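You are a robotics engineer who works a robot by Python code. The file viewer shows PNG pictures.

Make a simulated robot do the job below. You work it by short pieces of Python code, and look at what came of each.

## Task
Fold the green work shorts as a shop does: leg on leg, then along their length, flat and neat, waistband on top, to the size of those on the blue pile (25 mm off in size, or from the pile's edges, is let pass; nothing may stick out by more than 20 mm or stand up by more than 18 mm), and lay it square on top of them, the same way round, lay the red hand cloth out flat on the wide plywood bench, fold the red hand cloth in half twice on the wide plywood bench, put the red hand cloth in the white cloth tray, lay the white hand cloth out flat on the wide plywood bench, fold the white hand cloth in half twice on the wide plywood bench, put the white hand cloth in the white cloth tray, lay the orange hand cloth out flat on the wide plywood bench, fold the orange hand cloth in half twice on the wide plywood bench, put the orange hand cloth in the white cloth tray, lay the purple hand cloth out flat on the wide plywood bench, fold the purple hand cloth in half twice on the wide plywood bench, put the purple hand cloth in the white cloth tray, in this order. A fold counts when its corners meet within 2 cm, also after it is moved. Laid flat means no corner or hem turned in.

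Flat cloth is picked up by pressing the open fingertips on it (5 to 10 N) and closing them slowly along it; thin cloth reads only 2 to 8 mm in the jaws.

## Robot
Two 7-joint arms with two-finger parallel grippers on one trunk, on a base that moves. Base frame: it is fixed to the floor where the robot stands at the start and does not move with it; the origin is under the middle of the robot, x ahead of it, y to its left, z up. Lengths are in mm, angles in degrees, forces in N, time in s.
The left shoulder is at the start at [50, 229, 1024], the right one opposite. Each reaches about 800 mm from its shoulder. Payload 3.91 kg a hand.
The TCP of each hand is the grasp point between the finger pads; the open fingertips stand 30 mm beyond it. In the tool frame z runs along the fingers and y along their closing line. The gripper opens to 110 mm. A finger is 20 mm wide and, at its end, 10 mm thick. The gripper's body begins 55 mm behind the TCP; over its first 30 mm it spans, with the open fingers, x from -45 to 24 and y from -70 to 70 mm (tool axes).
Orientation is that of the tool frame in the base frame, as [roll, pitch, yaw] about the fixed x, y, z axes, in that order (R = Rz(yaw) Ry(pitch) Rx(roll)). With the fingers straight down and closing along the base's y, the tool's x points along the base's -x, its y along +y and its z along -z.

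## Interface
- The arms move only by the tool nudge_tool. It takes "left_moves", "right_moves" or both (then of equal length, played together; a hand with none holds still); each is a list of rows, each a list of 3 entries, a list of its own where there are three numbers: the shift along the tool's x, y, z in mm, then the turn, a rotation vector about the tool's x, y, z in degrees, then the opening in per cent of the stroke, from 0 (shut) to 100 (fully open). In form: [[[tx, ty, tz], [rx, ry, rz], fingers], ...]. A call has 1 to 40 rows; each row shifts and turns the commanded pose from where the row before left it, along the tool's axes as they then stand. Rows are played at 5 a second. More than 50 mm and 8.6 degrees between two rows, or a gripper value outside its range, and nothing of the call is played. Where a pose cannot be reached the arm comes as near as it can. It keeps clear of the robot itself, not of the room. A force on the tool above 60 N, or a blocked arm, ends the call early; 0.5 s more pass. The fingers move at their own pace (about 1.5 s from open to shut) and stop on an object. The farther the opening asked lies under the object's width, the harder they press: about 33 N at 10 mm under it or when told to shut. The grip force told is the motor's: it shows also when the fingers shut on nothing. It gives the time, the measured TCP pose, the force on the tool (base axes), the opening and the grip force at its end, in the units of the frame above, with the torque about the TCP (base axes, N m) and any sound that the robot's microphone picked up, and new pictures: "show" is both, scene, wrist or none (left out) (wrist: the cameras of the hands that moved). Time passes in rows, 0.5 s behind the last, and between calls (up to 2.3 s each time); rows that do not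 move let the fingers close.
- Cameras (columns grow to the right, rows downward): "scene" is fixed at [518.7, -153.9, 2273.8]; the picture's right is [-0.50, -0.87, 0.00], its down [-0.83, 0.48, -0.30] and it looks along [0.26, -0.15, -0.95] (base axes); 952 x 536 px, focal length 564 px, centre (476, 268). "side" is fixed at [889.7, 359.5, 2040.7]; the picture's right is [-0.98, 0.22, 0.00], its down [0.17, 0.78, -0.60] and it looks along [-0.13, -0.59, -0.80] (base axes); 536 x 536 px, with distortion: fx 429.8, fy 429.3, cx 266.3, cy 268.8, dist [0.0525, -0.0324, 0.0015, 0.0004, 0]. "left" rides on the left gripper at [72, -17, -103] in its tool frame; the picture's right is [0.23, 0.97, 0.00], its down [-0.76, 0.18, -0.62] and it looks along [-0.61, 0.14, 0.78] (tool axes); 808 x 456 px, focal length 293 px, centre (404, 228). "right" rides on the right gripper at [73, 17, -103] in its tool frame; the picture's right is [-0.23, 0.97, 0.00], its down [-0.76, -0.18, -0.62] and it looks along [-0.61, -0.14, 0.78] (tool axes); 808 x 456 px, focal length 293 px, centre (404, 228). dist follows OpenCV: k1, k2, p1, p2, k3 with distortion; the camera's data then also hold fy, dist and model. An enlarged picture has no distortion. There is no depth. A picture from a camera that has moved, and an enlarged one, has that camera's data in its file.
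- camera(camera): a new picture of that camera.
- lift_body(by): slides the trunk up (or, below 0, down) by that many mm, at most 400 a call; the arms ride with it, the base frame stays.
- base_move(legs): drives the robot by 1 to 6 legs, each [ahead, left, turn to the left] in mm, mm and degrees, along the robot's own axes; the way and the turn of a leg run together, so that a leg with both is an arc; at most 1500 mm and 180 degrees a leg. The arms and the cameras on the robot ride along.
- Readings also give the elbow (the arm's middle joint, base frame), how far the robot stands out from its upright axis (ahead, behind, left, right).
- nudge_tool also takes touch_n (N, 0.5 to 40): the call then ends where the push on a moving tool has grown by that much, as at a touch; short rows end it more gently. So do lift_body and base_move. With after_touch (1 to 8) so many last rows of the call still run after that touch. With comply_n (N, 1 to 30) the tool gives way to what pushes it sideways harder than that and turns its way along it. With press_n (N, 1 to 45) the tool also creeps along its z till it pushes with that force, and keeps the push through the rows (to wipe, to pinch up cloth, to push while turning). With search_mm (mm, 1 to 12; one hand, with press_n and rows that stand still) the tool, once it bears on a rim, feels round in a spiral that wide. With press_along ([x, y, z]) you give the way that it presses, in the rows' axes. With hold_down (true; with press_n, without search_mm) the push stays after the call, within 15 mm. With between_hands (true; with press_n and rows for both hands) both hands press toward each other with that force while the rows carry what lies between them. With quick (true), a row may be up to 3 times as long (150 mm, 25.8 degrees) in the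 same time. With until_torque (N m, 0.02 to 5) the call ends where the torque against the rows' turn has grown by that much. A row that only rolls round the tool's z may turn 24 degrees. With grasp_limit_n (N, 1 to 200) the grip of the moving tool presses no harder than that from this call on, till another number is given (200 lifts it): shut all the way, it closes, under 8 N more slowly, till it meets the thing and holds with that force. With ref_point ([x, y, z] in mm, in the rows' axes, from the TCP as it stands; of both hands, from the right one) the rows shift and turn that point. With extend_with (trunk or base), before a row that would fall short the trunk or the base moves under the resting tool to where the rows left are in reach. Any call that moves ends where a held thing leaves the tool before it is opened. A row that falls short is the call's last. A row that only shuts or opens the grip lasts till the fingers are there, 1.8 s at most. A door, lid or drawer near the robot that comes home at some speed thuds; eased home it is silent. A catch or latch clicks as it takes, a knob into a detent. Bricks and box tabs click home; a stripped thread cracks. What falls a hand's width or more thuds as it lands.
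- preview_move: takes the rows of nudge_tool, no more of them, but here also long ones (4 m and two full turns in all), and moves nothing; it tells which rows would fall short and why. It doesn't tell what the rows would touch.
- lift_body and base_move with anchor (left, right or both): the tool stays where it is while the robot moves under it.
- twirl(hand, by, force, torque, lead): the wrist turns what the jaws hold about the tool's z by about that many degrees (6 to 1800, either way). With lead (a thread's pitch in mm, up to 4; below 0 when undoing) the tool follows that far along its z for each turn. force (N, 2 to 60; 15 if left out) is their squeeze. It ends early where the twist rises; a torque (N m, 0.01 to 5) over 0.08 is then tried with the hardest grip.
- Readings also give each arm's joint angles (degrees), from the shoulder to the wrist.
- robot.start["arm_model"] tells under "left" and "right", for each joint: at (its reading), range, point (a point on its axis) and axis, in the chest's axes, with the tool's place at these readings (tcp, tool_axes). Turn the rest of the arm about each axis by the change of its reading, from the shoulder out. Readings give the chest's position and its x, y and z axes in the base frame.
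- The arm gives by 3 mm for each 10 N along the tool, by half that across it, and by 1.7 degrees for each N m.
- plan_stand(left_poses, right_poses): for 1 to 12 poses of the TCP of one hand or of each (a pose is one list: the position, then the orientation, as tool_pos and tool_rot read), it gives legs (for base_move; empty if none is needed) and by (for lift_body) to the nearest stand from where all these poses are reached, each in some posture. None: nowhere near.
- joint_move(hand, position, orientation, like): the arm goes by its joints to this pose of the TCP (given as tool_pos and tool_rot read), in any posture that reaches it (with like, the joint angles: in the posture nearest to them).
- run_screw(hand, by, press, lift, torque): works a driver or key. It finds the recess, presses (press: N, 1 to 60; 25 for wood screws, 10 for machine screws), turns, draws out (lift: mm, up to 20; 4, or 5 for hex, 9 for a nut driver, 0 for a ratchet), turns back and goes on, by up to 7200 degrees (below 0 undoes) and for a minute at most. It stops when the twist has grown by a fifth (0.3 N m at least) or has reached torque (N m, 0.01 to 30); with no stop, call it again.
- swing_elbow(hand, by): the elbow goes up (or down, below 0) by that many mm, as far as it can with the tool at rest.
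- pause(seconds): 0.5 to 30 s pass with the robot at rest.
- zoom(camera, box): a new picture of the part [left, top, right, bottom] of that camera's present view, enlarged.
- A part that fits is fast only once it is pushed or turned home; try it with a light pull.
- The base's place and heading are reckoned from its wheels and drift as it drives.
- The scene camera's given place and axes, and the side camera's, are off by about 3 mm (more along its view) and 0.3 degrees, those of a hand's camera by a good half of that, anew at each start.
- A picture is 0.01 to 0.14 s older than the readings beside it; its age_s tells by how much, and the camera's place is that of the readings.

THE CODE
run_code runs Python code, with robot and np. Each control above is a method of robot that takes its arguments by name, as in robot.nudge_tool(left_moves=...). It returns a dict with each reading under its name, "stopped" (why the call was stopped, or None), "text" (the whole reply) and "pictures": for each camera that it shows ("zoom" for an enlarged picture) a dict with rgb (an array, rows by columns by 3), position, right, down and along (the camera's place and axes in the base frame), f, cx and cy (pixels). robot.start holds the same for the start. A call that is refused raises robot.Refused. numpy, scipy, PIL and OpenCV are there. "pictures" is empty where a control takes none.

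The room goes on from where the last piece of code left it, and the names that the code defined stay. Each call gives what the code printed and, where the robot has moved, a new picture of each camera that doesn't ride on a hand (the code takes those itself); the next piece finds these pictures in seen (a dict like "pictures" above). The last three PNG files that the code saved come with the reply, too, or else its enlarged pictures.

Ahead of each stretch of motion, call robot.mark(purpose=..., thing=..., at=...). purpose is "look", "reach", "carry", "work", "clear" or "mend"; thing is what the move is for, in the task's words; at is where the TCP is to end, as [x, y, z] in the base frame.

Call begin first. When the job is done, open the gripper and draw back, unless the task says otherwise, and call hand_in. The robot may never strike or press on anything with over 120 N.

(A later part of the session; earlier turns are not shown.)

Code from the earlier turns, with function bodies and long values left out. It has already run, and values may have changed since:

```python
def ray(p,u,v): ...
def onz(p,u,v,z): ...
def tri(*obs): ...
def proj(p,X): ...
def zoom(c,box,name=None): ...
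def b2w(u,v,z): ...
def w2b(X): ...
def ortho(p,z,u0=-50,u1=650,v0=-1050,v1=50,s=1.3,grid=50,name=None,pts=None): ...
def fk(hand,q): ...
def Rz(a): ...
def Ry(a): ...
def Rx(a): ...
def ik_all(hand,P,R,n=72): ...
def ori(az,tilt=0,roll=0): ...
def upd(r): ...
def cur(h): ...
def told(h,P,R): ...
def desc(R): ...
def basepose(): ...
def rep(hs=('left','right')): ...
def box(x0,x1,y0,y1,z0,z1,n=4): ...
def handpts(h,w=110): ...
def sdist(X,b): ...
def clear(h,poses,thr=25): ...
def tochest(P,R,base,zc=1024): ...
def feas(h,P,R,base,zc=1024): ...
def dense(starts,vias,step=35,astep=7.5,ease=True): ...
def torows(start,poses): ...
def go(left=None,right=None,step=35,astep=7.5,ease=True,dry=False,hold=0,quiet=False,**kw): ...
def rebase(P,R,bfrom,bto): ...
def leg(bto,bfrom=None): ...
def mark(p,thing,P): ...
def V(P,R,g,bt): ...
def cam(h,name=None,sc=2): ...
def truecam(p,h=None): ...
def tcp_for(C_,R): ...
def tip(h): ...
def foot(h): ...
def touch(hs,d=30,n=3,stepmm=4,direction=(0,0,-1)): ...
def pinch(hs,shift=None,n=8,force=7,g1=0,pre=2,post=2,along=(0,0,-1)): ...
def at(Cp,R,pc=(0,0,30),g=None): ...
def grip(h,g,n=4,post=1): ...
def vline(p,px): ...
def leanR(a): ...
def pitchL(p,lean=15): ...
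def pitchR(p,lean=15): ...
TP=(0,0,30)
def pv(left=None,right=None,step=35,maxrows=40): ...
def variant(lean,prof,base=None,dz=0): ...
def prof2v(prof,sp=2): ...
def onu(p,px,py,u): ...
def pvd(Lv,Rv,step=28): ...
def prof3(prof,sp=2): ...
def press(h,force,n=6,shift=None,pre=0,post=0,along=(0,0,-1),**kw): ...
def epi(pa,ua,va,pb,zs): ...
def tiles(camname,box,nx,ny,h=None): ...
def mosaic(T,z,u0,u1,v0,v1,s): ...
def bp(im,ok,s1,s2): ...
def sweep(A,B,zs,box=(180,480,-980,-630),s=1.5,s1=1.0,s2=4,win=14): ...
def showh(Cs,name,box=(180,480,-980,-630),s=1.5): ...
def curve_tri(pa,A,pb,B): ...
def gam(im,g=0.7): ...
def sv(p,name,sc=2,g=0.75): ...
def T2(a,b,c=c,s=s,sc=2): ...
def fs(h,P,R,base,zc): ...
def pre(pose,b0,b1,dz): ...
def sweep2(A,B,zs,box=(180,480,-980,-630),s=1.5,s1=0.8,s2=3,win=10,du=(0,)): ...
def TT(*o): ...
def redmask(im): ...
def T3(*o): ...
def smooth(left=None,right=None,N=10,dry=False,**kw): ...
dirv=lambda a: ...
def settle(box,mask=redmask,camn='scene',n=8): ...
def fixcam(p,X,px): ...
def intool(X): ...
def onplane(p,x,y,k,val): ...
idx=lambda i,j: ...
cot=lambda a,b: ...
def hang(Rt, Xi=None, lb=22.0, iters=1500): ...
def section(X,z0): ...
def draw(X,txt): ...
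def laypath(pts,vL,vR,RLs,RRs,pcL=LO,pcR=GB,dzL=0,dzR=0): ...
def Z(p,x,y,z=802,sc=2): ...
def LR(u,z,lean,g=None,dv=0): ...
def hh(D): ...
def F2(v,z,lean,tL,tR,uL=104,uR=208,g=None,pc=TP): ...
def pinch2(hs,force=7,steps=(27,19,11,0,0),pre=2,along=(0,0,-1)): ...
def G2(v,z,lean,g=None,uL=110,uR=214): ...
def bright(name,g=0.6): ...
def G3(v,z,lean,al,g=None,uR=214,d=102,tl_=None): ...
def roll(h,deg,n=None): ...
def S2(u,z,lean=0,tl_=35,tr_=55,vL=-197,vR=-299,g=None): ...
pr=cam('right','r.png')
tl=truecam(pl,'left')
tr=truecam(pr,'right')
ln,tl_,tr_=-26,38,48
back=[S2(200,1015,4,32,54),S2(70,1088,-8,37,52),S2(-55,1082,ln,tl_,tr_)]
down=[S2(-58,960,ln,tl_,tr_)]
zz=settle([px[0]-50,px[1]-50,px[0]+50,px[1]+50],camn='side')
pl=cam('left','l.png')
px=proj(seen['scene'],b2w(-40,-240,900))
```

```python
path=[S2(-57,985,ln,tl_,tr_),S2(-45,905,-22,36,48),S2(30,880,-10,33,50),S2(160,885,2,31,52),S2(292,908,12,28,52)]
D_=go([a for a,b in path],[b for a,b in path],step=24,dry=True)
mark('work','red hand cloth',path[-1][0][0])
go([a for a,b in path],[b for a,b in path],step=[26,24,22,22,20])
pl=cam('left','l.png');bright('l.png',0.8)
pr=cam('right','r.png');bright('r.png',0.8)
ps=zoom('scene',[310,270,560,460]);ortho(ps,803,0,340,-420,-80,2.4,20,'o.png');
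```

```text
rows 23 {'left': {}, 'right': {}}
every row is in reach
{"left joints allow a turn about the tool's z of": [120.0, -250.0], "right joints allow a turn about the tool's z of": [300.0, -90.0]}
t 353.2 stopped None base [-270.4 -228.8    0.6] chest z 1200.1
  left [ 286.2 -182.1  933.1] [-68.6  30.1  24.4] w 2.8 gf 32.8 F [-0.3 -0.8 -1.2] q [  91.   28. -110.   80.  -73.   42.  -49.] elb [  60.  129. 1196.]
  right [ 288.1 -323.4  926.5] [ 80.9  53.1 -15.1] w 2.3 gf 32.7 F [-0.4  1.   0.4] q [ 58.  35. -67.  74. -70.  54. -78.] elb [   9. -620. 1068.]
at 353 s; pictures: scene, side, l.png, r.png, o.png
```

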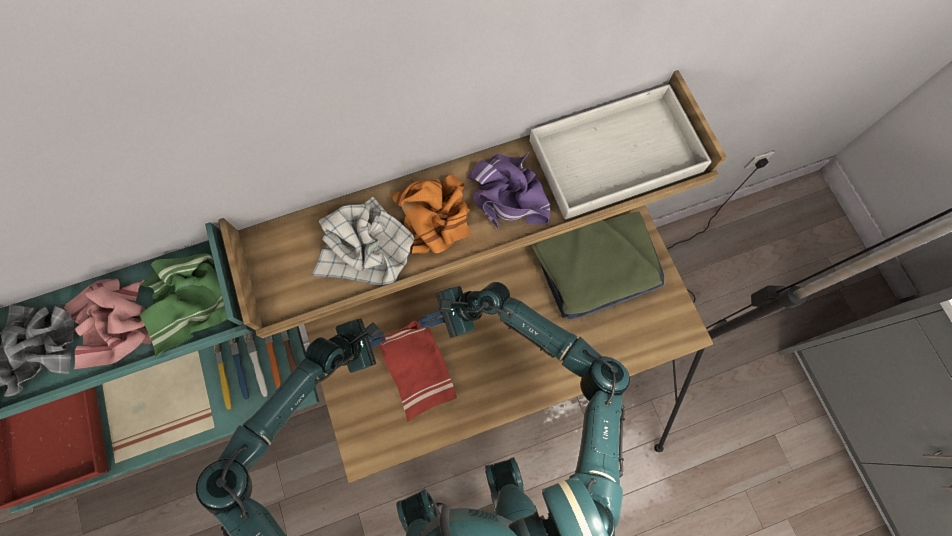

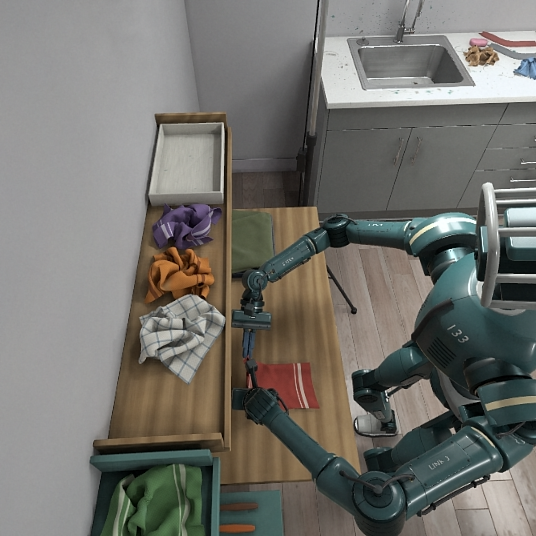

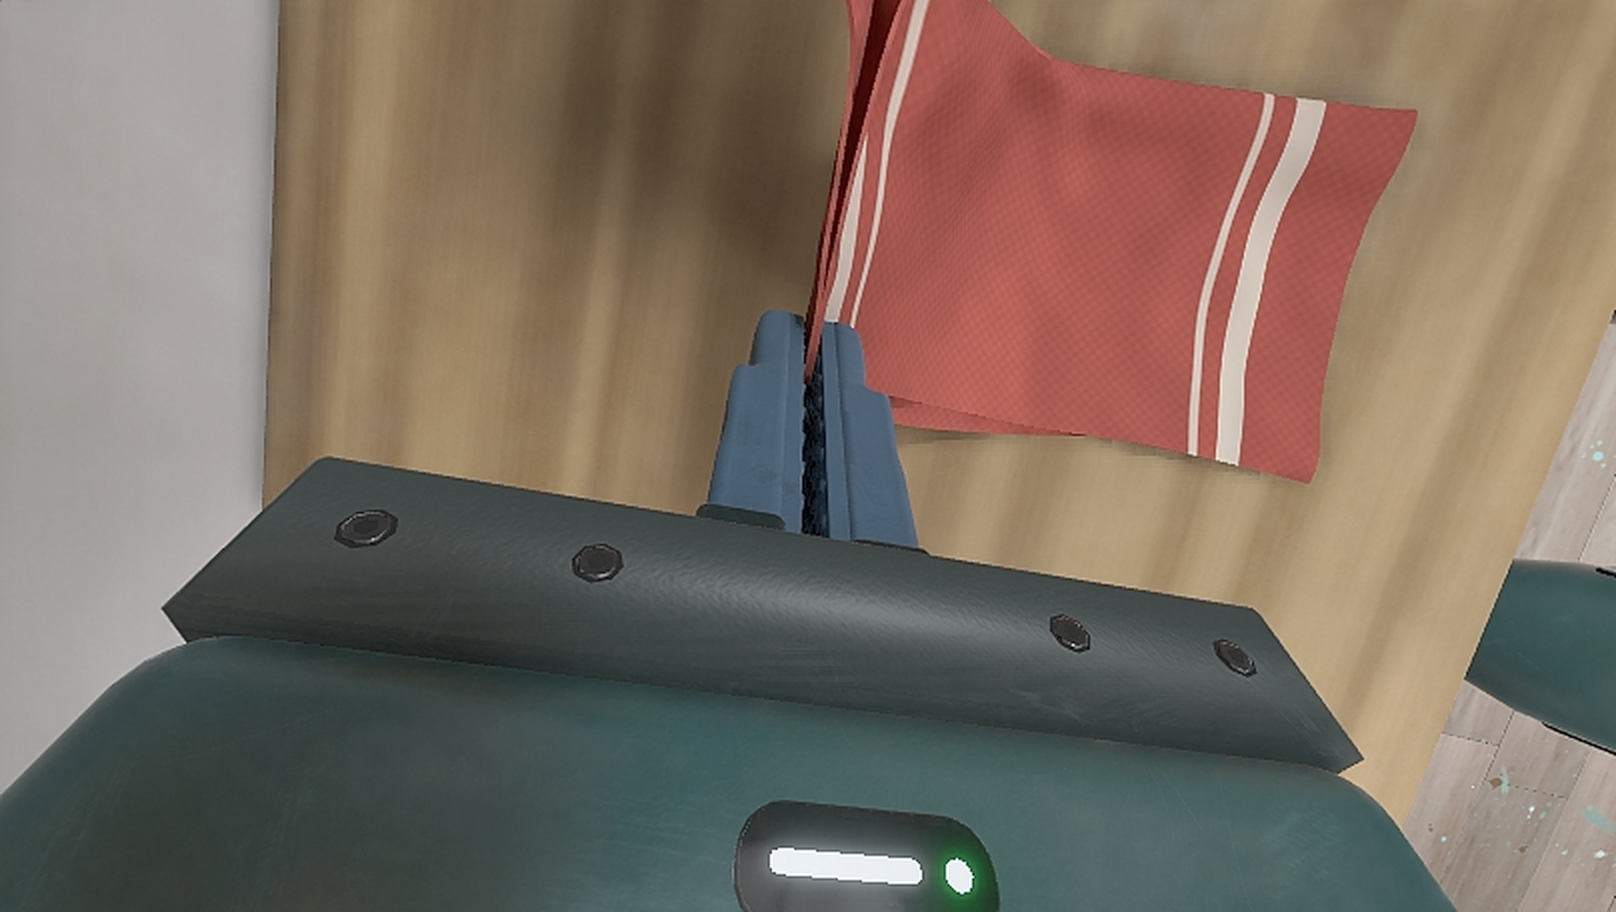

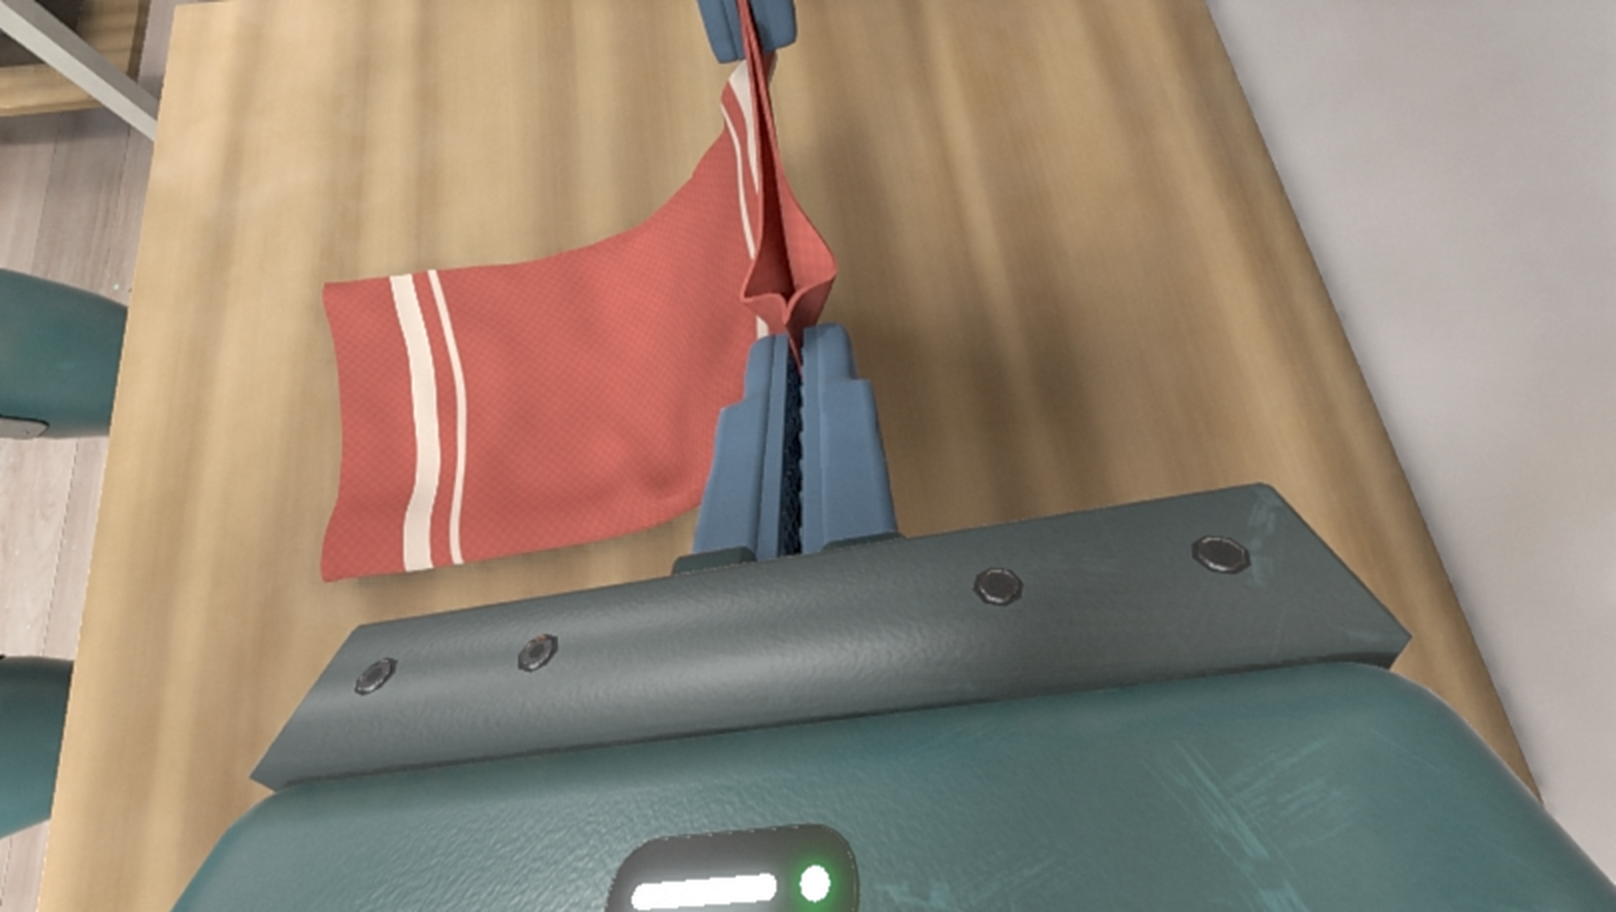

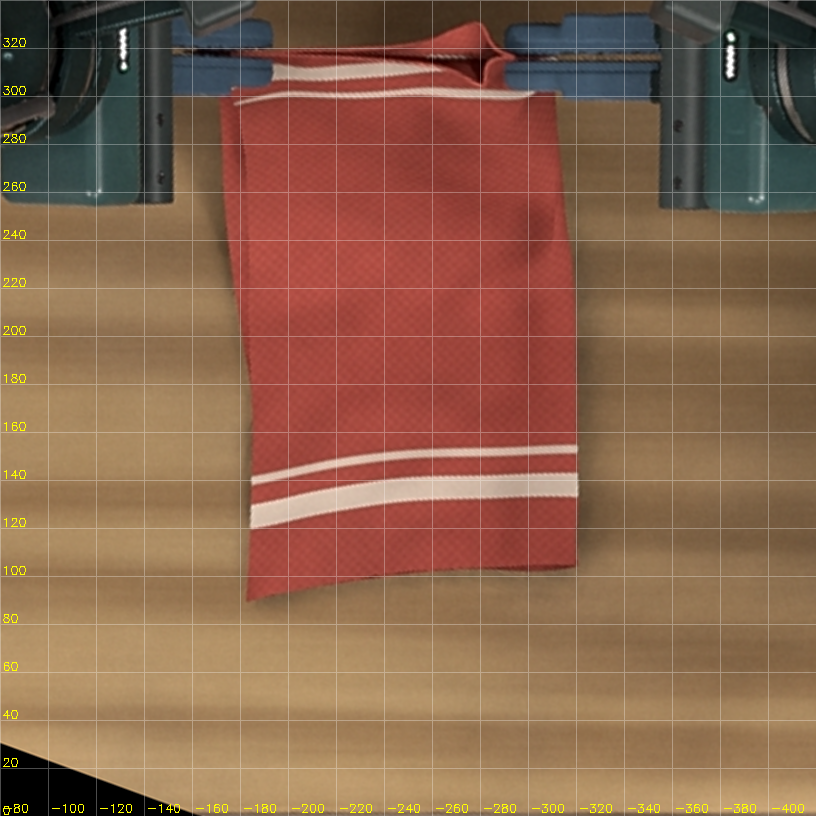

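```python
px=proj(seen['scene'],b2w(100,-225,803));z2=zoom('scene',[px[0]-40,px[1]-20,px[0]+45,px[1]+22],'z2.png');bright('z2.png',0.7)
px=proj(seen['side'],b2w(130,-190,805));z3=zoom('side',[px[0]-20,px[1]-20,px[0]+20,px[1]+20],'z3.png');bright('z3.png')
z4=zoom('left',[540,170,690,260],'z4.png');bright('z4.png')
tl=truecam(pl,'left');tr=truecam(pr,'right')
print(T3((tl,1310,484,2),(tr,324,285,2)),T3((tl,1418,111,2),(tr,324,579,2)))
print(Z(tl,1310,484,803),Z(tl,1418,111,808),Z(tr,324,285,803),Z(tr,324,579,808))
```

```text
(array([  83.8, -187.3,  799.4]), [1.1, 1.1]) (array([ 102.5, -325.3,  812.6]), [1.1, 1.1])
[  87.8 -187.4  803. ] [ 100.6 -327.3  808. ] [  85.2 -189.4  803. ] [  97.6 -324.6  808. ]
at 353 s; pictures: z2.png, z3.png, z4.png
```

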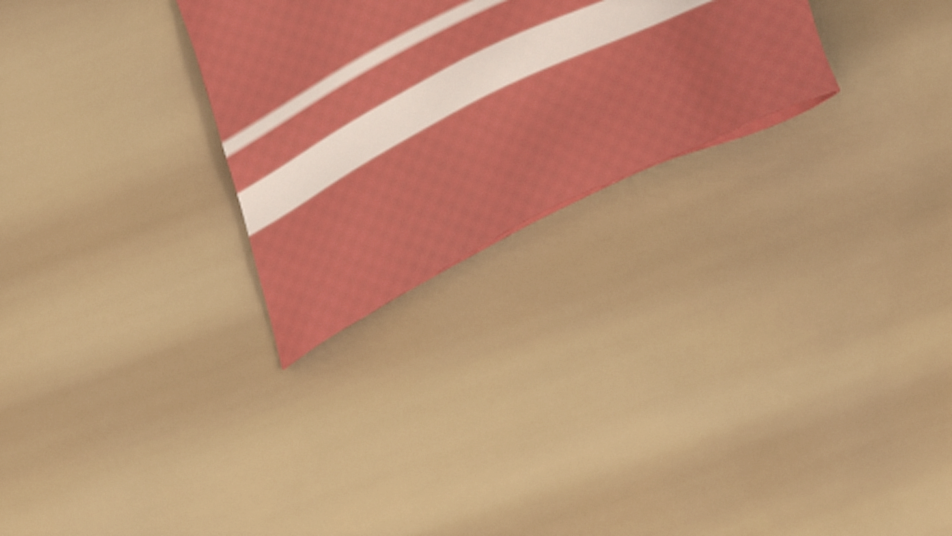

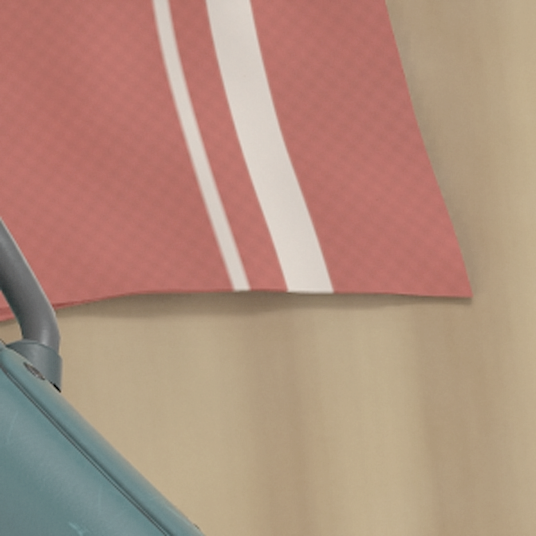

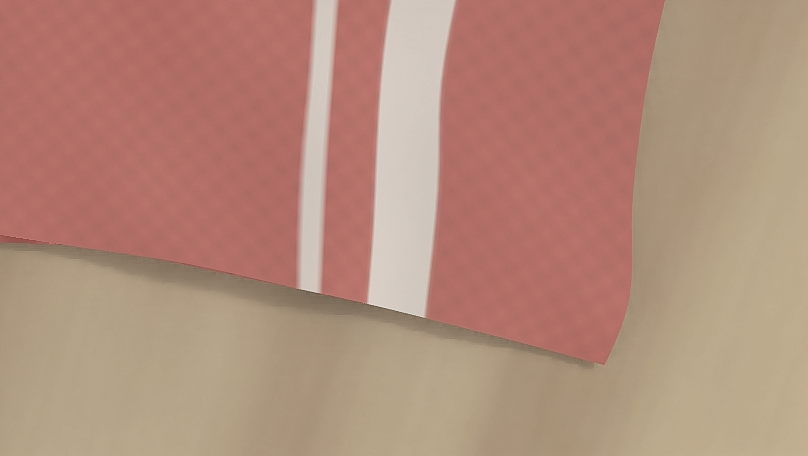

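```python
def FB(u,z,s,vL=-197.5,vR=-302,du=0,g=None):
    RLs=Ry(-(12+18*s))@ori(-90,28-14*s);RRs=Ry(-(12-4*s))@ori(90,52-19*s,-85*s)
    return at((u,vL,z),RLs,TP,g),at((u+du*s,vR-3*s,z),RRs,TP,g)
leg2=[FB(240,908,0.2),FB(180,893,0.55,du=9),FB(137,858,0.85,du=9),FB(116,828,1,du=9)]
fin=[FB(109,815,1,du=9)]
D_=go([a for a,b in leg2+fin],[b for a,b in leg2+fin],step=22,dry=True);print(hh(D_))
print(desc(fin[0][0][1]),desc(fin[0][1][1]),fin[0][1][1].round(2))
```

```text
rows 14 {'left': {('fing', 'bench'): (8, 13)}, 'right': {('fing', 'bench'): (9, 13)}}
every row is in reach
[88, 88, 88, 84, 78, 73, 69, 67, 66, 57, 49, 43, 40, 40]
[-26.5  32.8  67.3] [ 77.9  33.8 -99.5] [[-1.   0.   0.1]
 [ 0.1  0.8  0.5]
 [-0.1  0.6 -0.8]]
at 353 s; pictures: scene, side
```

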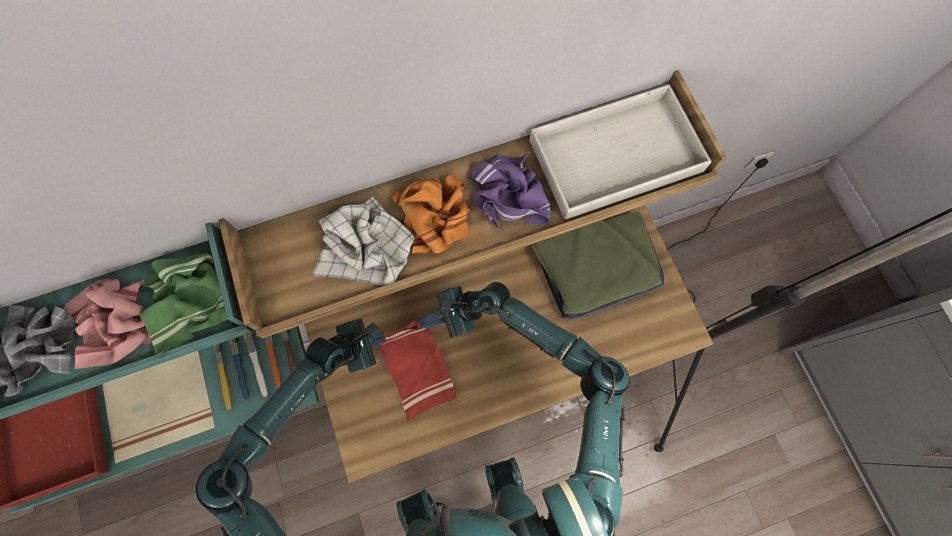

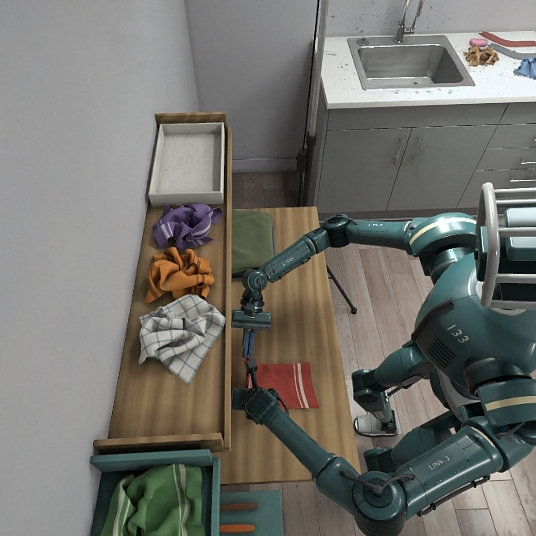

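```python
mark('work','red hand cloth',fin[0][0][0])
go([a for a,b in leg2],[b for a,b in leg2],step=20)
pl=cam('left','l.png');bright('l.png',0.8)
pr=cam('right','r.png');bright('r.png',0.8)
px=proj(seen['side'],b2w(150,-240,805));z3=zoom('side',[px[0]-40,px[1]-40,px[0]+40,px[1]+40],'z3.png');bright('z3.png')
```

```text
{"left joints allow a turn about the tool's z of": [230.0, -190.0], "right joints allow a turn about the tool's z of": [330.0, -60.0]}
t 356.4 stopped None base [-270.3 -228.8    0.6] chest z 1200.6
  left [ 101.  -191.7  853.5] [-26.6  32.9  67.1] w 2.6 gf 32.7 F [-0.5 -2.1 -2.2] q [  84.   27. -125.  123. -155.   60.   29.] elb [  58.  126. 1161.]
  right [ 120.9 -319.7  852.7] [ 77.8  34.2 -99.3] w 2.4 gf 33.2 F [-0.   2.   0.7] q [  53.   48.  -83.  112. -111.   47. -116.] elb [ -41. -674. 1070.]
at 356 s; pictures: scene, side, l.png, r.png, z3.png
```

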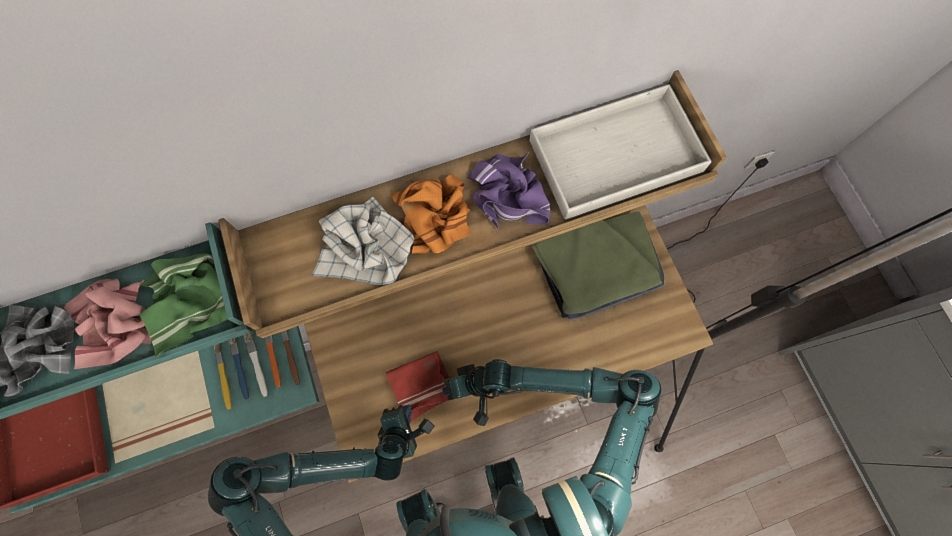

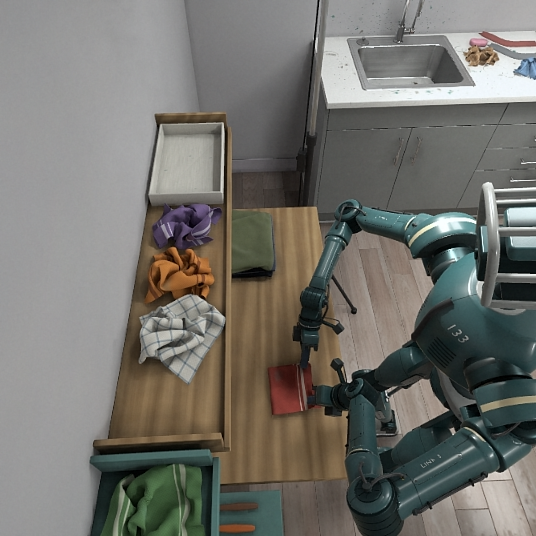

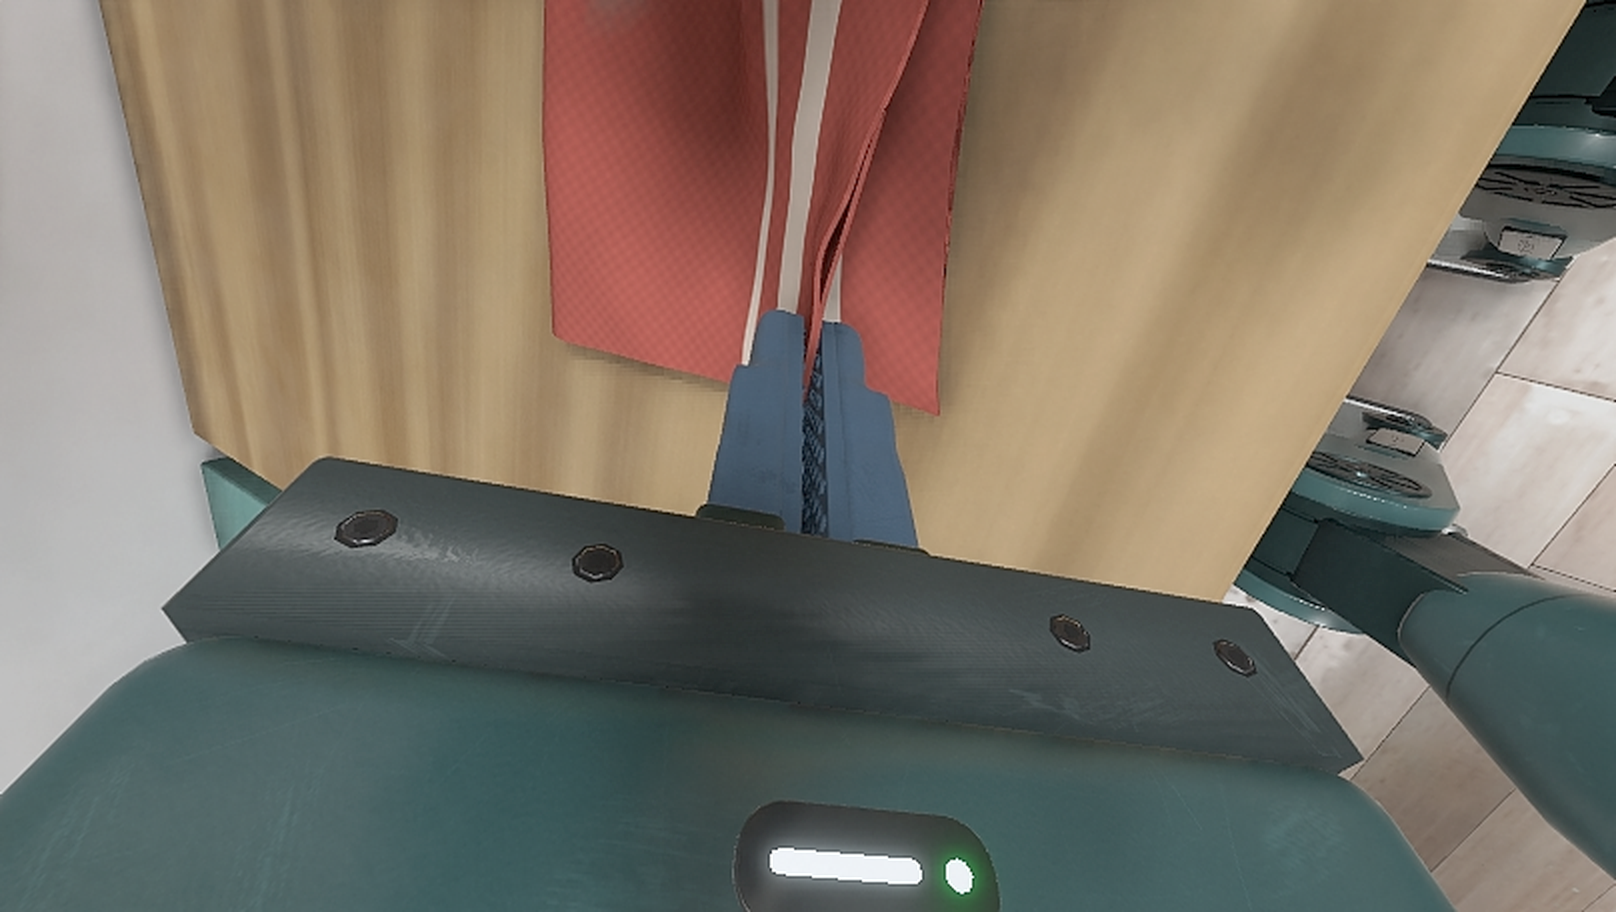

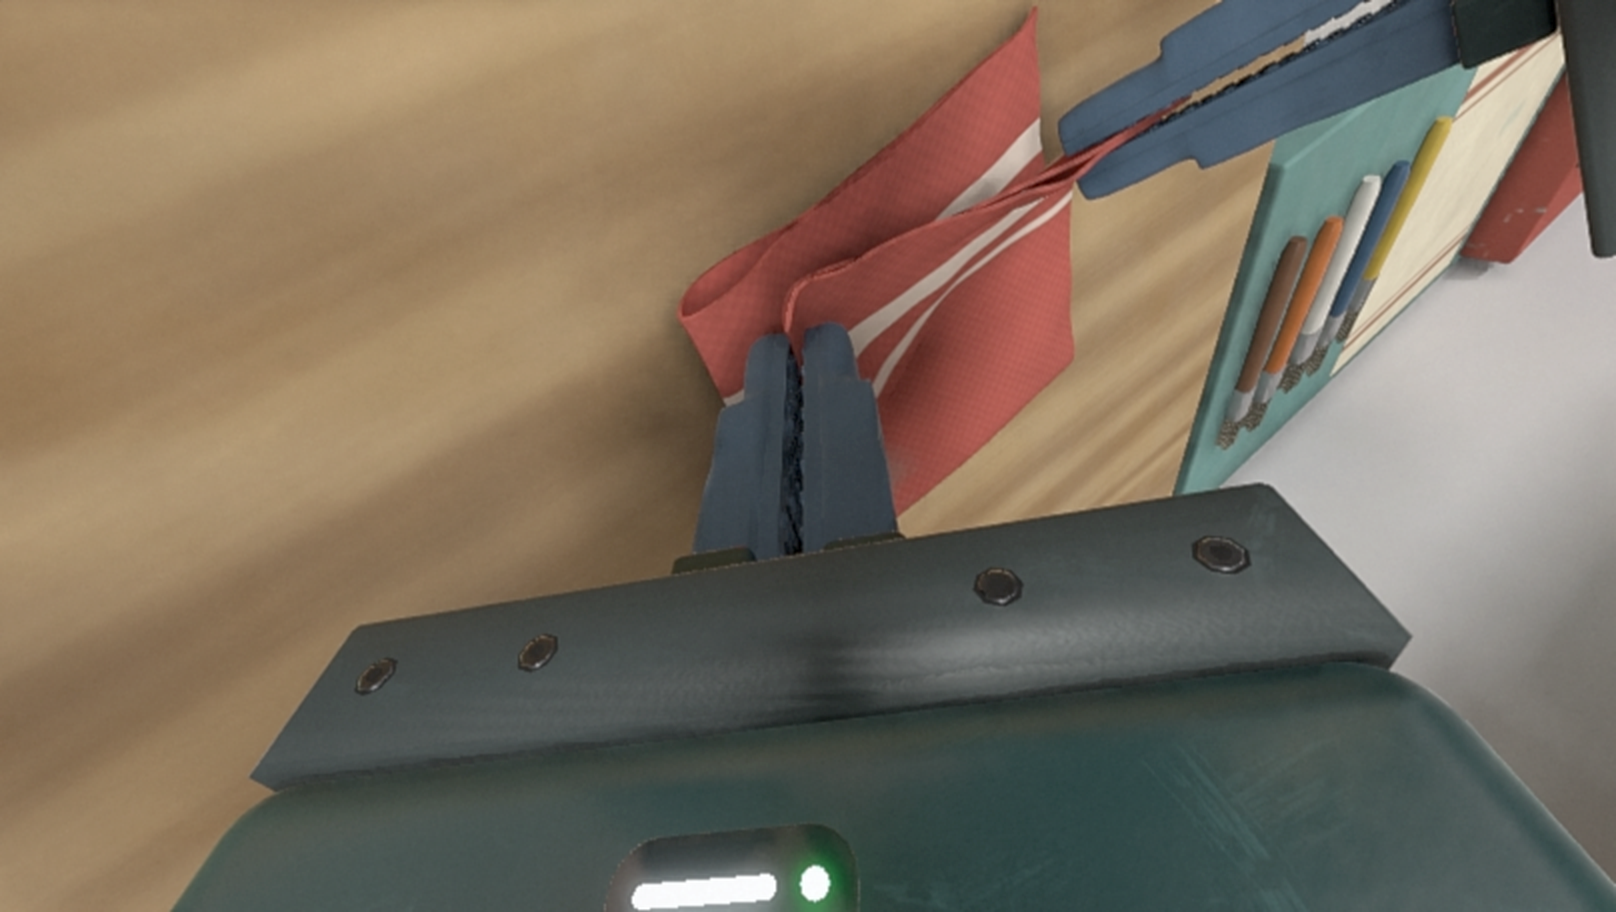

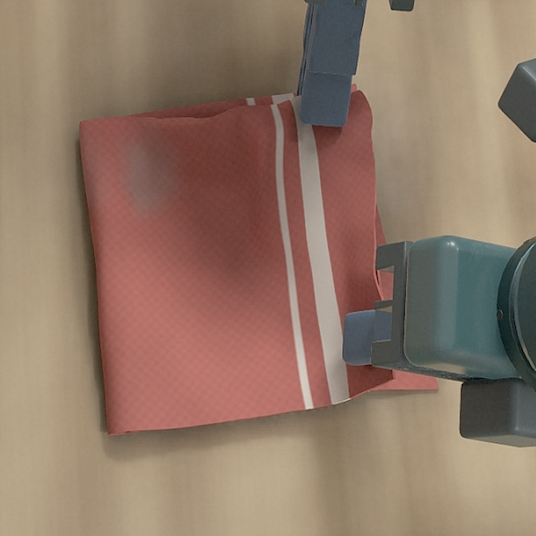

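```python
tl=truecam(pl,'left');tr=truecam(pr,'right')
z1=zoom('right',[450,0,620,100],'z1.png');bright('z1.png')
z4=zoom('left',[390,120,520,220],'z4.png');bright('z4.png')
print('A',Z(tl,940,416,803),Z(tr,1037,6,803),T3((tl,940,416,2),(z3,438,390,1)))
print('M\'',Z(tr,681,316,808),T3((tr,681,316,2),(z3,354,85,1)))
print('CD',T3((tr,1190,100,2),(z3,393,379,1)))
print('fold L',T3((tl,555,336,2),(z3,109,434,1),(tr,1073,357,2)))
print(tip('left'),tip('right'))
```

```text
A [  82.4 -189.7  803. ] [  80.9 -189.1  803. ] (array([  81.8, -186.7,  795.7]), [1.9, 1.9])
M' [ 106.9 -324.   808. ] (array([ 104.2, -323.8,  810.9]), [1.4, 1.4])
CD (array([ 106.3, -175.1,  844.2]), [1.1, 1.1])
fold L (array([ 222.3, -168.4,  809. ]), [2.0, 2.1, 3.7])
[ 115.6 -199.   828.3] [ 124.4 -303.3  827.9]
at 356 s; pictures: z1.png, z4.png
```

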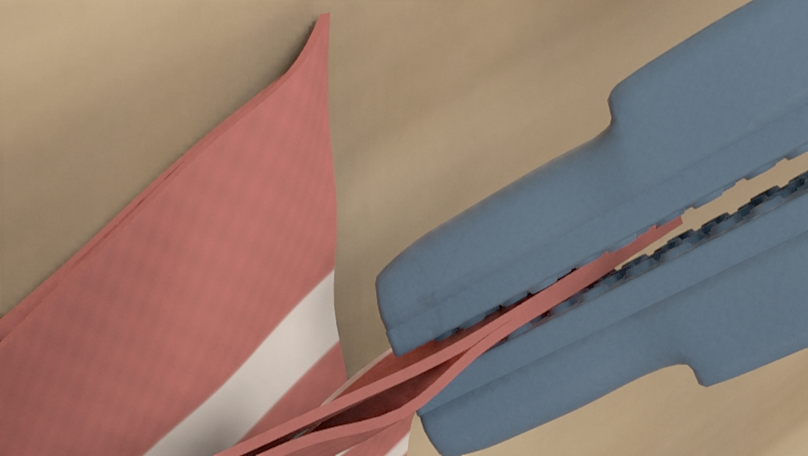

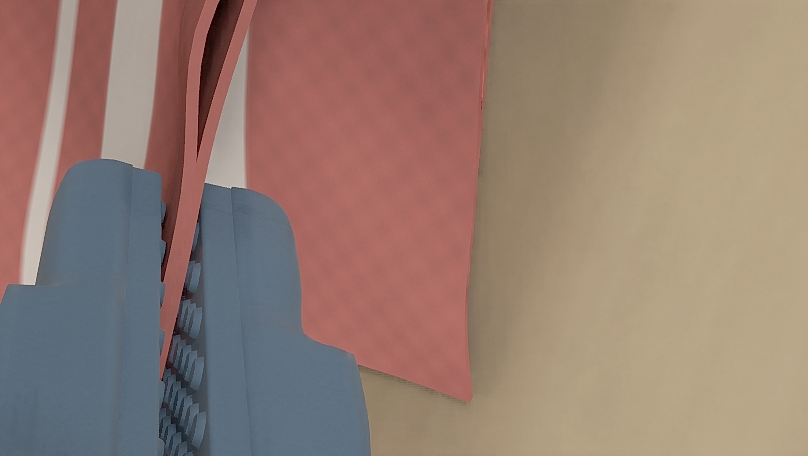

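```python
def FB2(u,z,vL,vR,du,g=None,dvR=0):
    a,b=FB(u,z,1,vL=vL,vR=vR+3+dvR,du=du,g=g);return a,b
fin=[FB2(112,822,-209,-312,13),FB2(109,814,-211.5,-315,14)]
go([a for a,b in fin],[b for a,b in fin],step=9)
RLf,RRf=fin[-1][0][1],fin[-1][1][1]
Lv=[at((107,-211,818),RLf,TP,14),at((84,-205,838),RLf,TP,18),at((55,-165,875),Ry(-22)@ori(-90,14),TP,30)]
Rv=[at((123,-317,818),RRf,TP,14),at((120,-340,838),RRf,TP,18),at((125,-360,885),ori(90,28,-85),TP,40)]
D_=go(Lv,Rv,step=[2.5,12,25],dry=True)
mark('clear','red hand cloth',Lv[-1][0])
go(Lv,Rv,step=[2.5,12,25])
pl=cam('left','l.png');bright('l.png',0.8)
pr=cam('right','r.png');bright('r.png',0.8)
ps=zoom('scene',[350,320,500,440]);ortho(ps,806,40,280,-380,-130,3.4,20,'o.png');
```

```text
{"left joints allow a turn about the tool's z of": [230.0, -180.0], "right joints allow a turn about the tool's z of": [330.0, -60.0]}
t 357.7 stopped None base [-270.4 -228.8    0.6] chest z 1200.6
  left [  95.2 -203.5  839.4] [-26.5  32.9  67.3] w 2.8 gf 33.1 F [-0.5 -3.  -1.7] q [  81.   24. -125.  121. -157.   62.   30.] elb [  61.  114. 1146.]
  right [ 120.  -331.9  838.5] [ 78.4  33.8 -99. ] w 2.5 gf 32.6 F [-0.4  2.6  1. ] q [  52.   49.  -83.  111. -110.   46. -120.] elb [ -47. -679. 1069.]
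rows 9 {'left': {('fing', 'bench'): (6, 1)}, 'right': {('fing', 'bench'): (7, 1)}}
every row is in reach
{"left joints allow a turn about the tool's z of": [230.0, -210.0], "right joints allow a turn about the tool's z of": [290.0, -50.0]}
t 360.0 stopped None base [-270.4 -228.9    0.6] chest z 1200.0
  left [  43.8 -157.2  902.5] [-34.1  25.7  58.5] w 31.4 gf 0.1 F [-0.4 -0.1 -1.6] q [  93.   35. -126.  138. -143.   61.   27.] elb [  39.  169. 1202.]
  right [ 124.7 -374.6  912. ] [ 89.6  27.9 -85.3] w 43.7 gf 0.1 F [-0.1 -0.3 -0.1] q [  63.   55.  -80.  114.  -94.   61. -120.] elb [ -45. -699. 1114.]
at 360 s; pictures: scene, side, l.png, r.png, o.png
```

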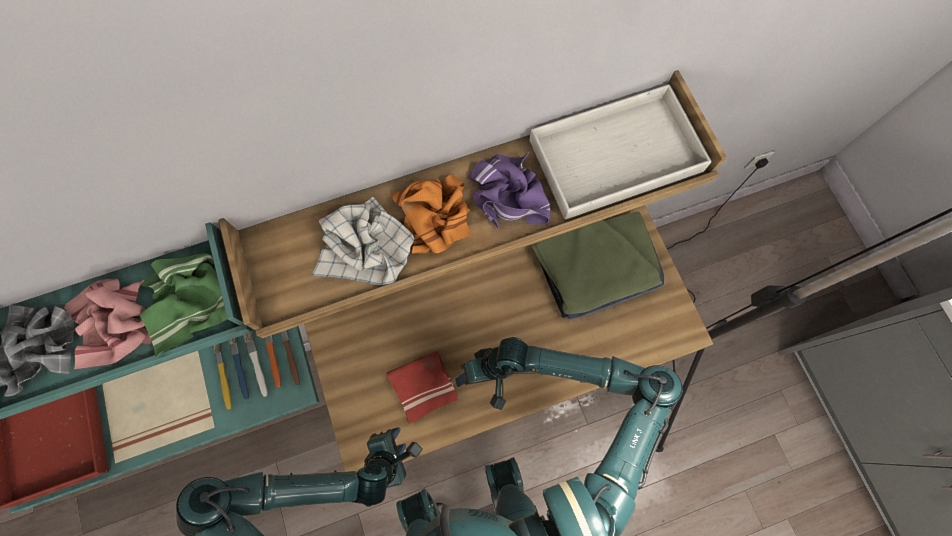

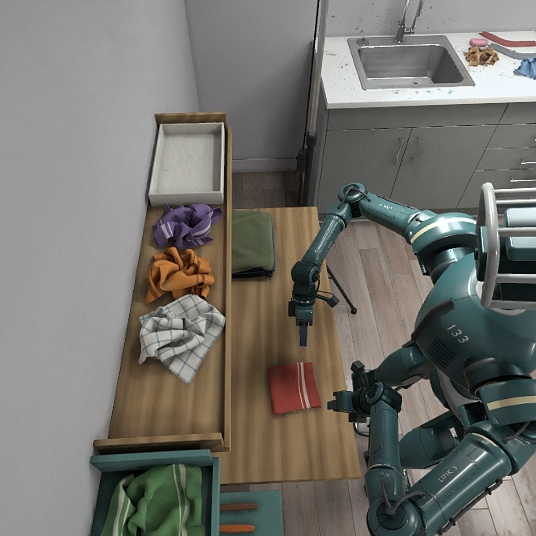

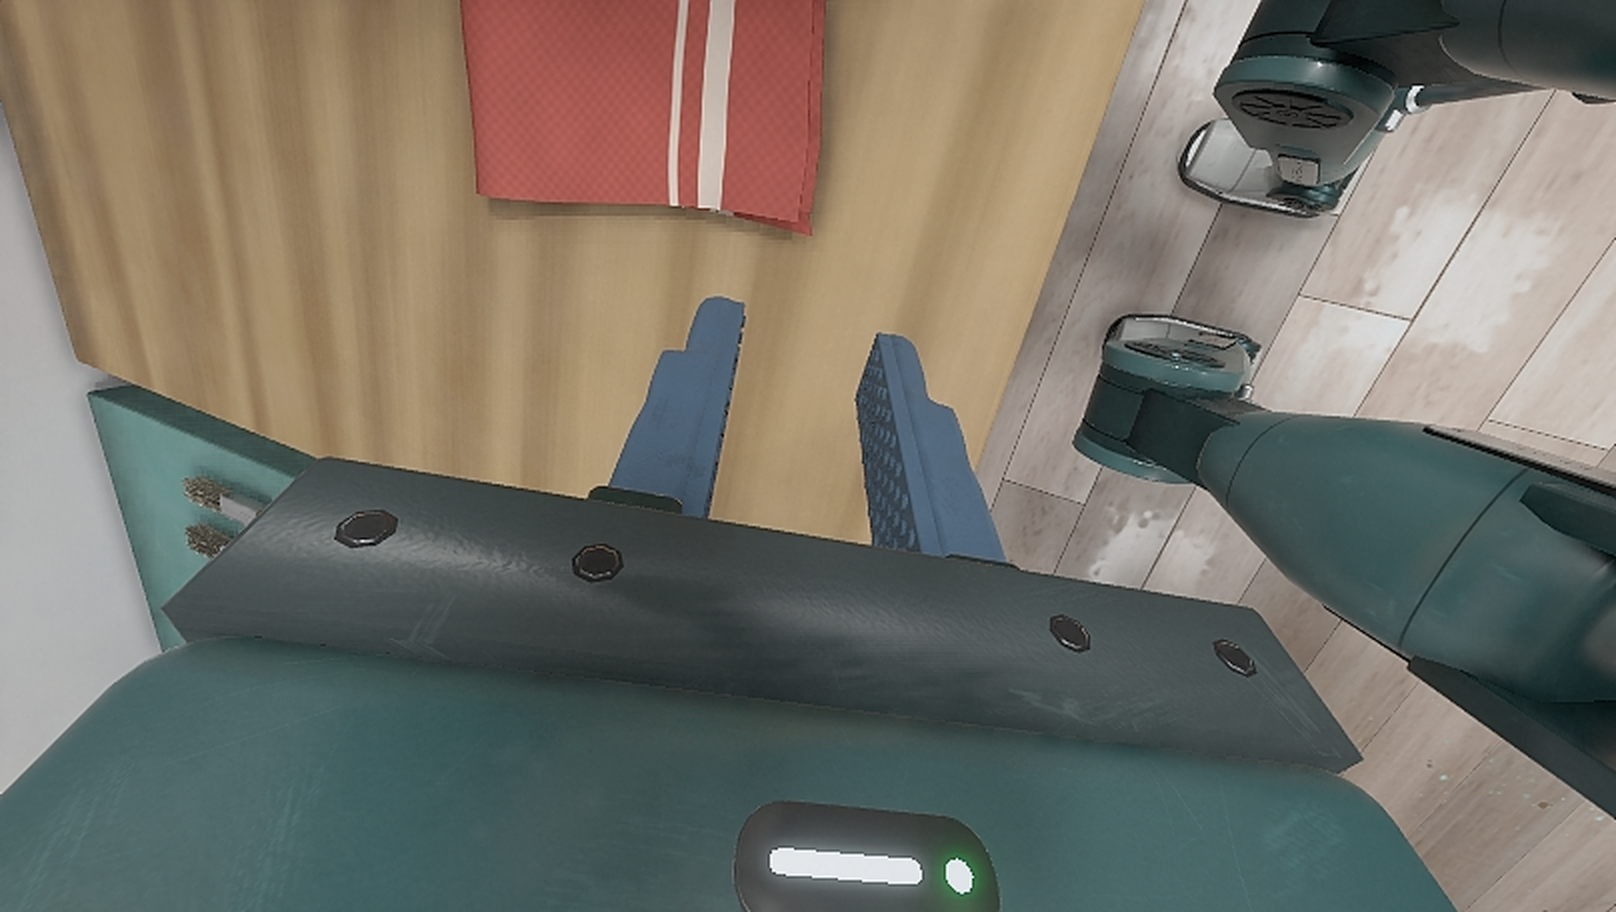

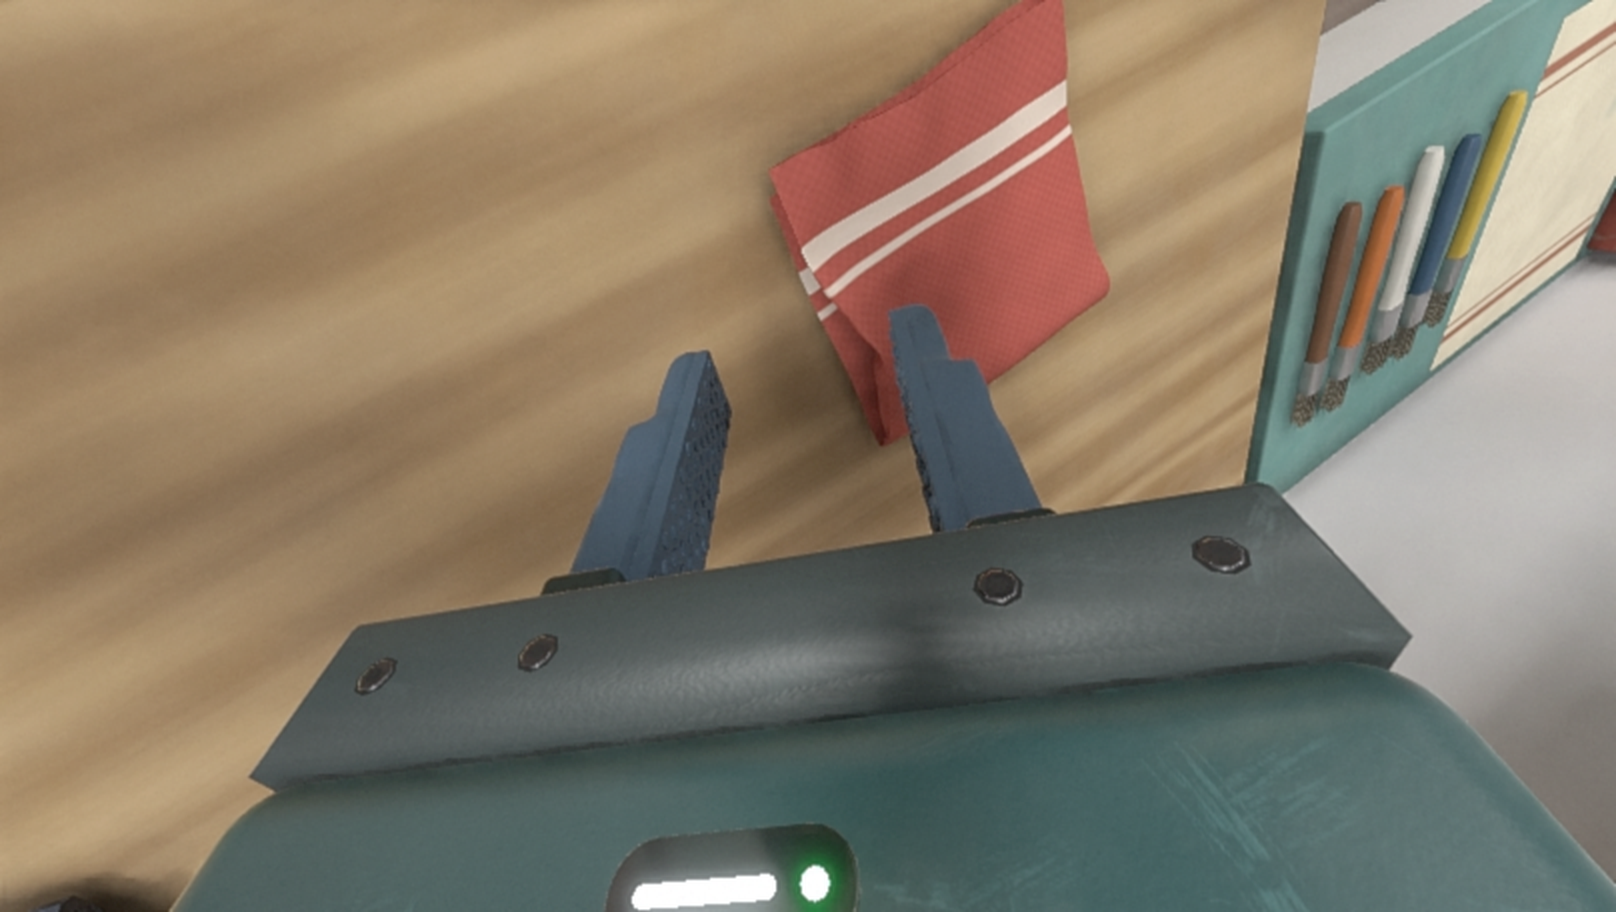

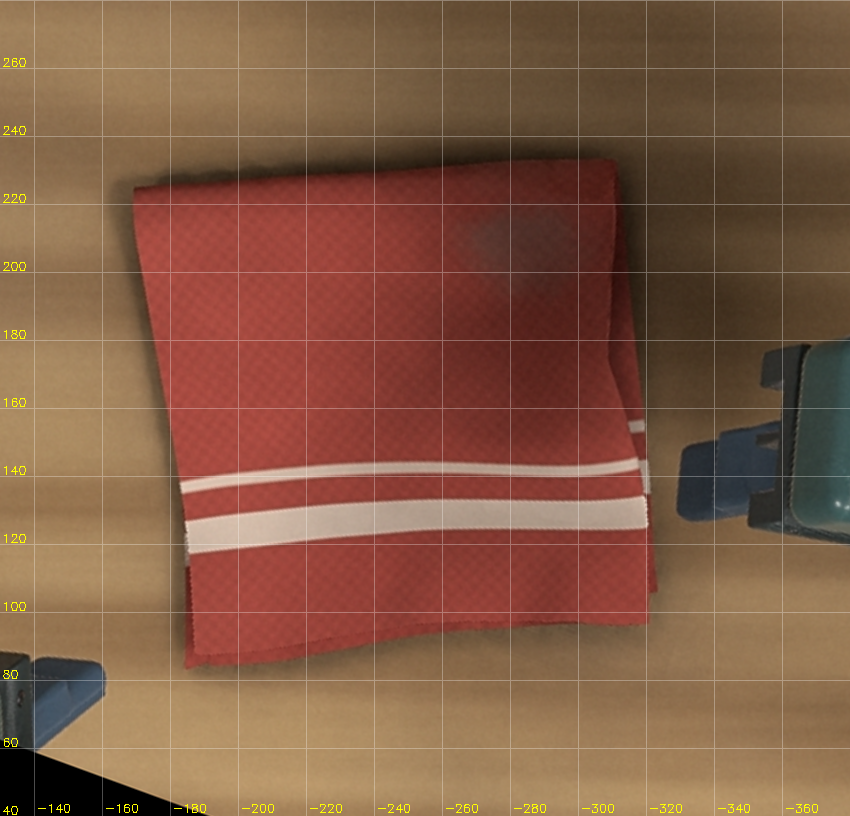

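```python
z4=zoom('left',[330,50,450,130],'z4.png');bright('z4.png')
px=proj(seen['side'],b2w(100,-195,805));z3=zoom('side',[px[0]-14,px[1]-14,px[0]+14,px[1]+14],'z3.png');bright('z3.png')
z1=zoom('right',[370,0,570,240],'z1.png');bright('z1.png')
```

```text
at 360 s; pictures: z4.png, z3.png, z1.png
```

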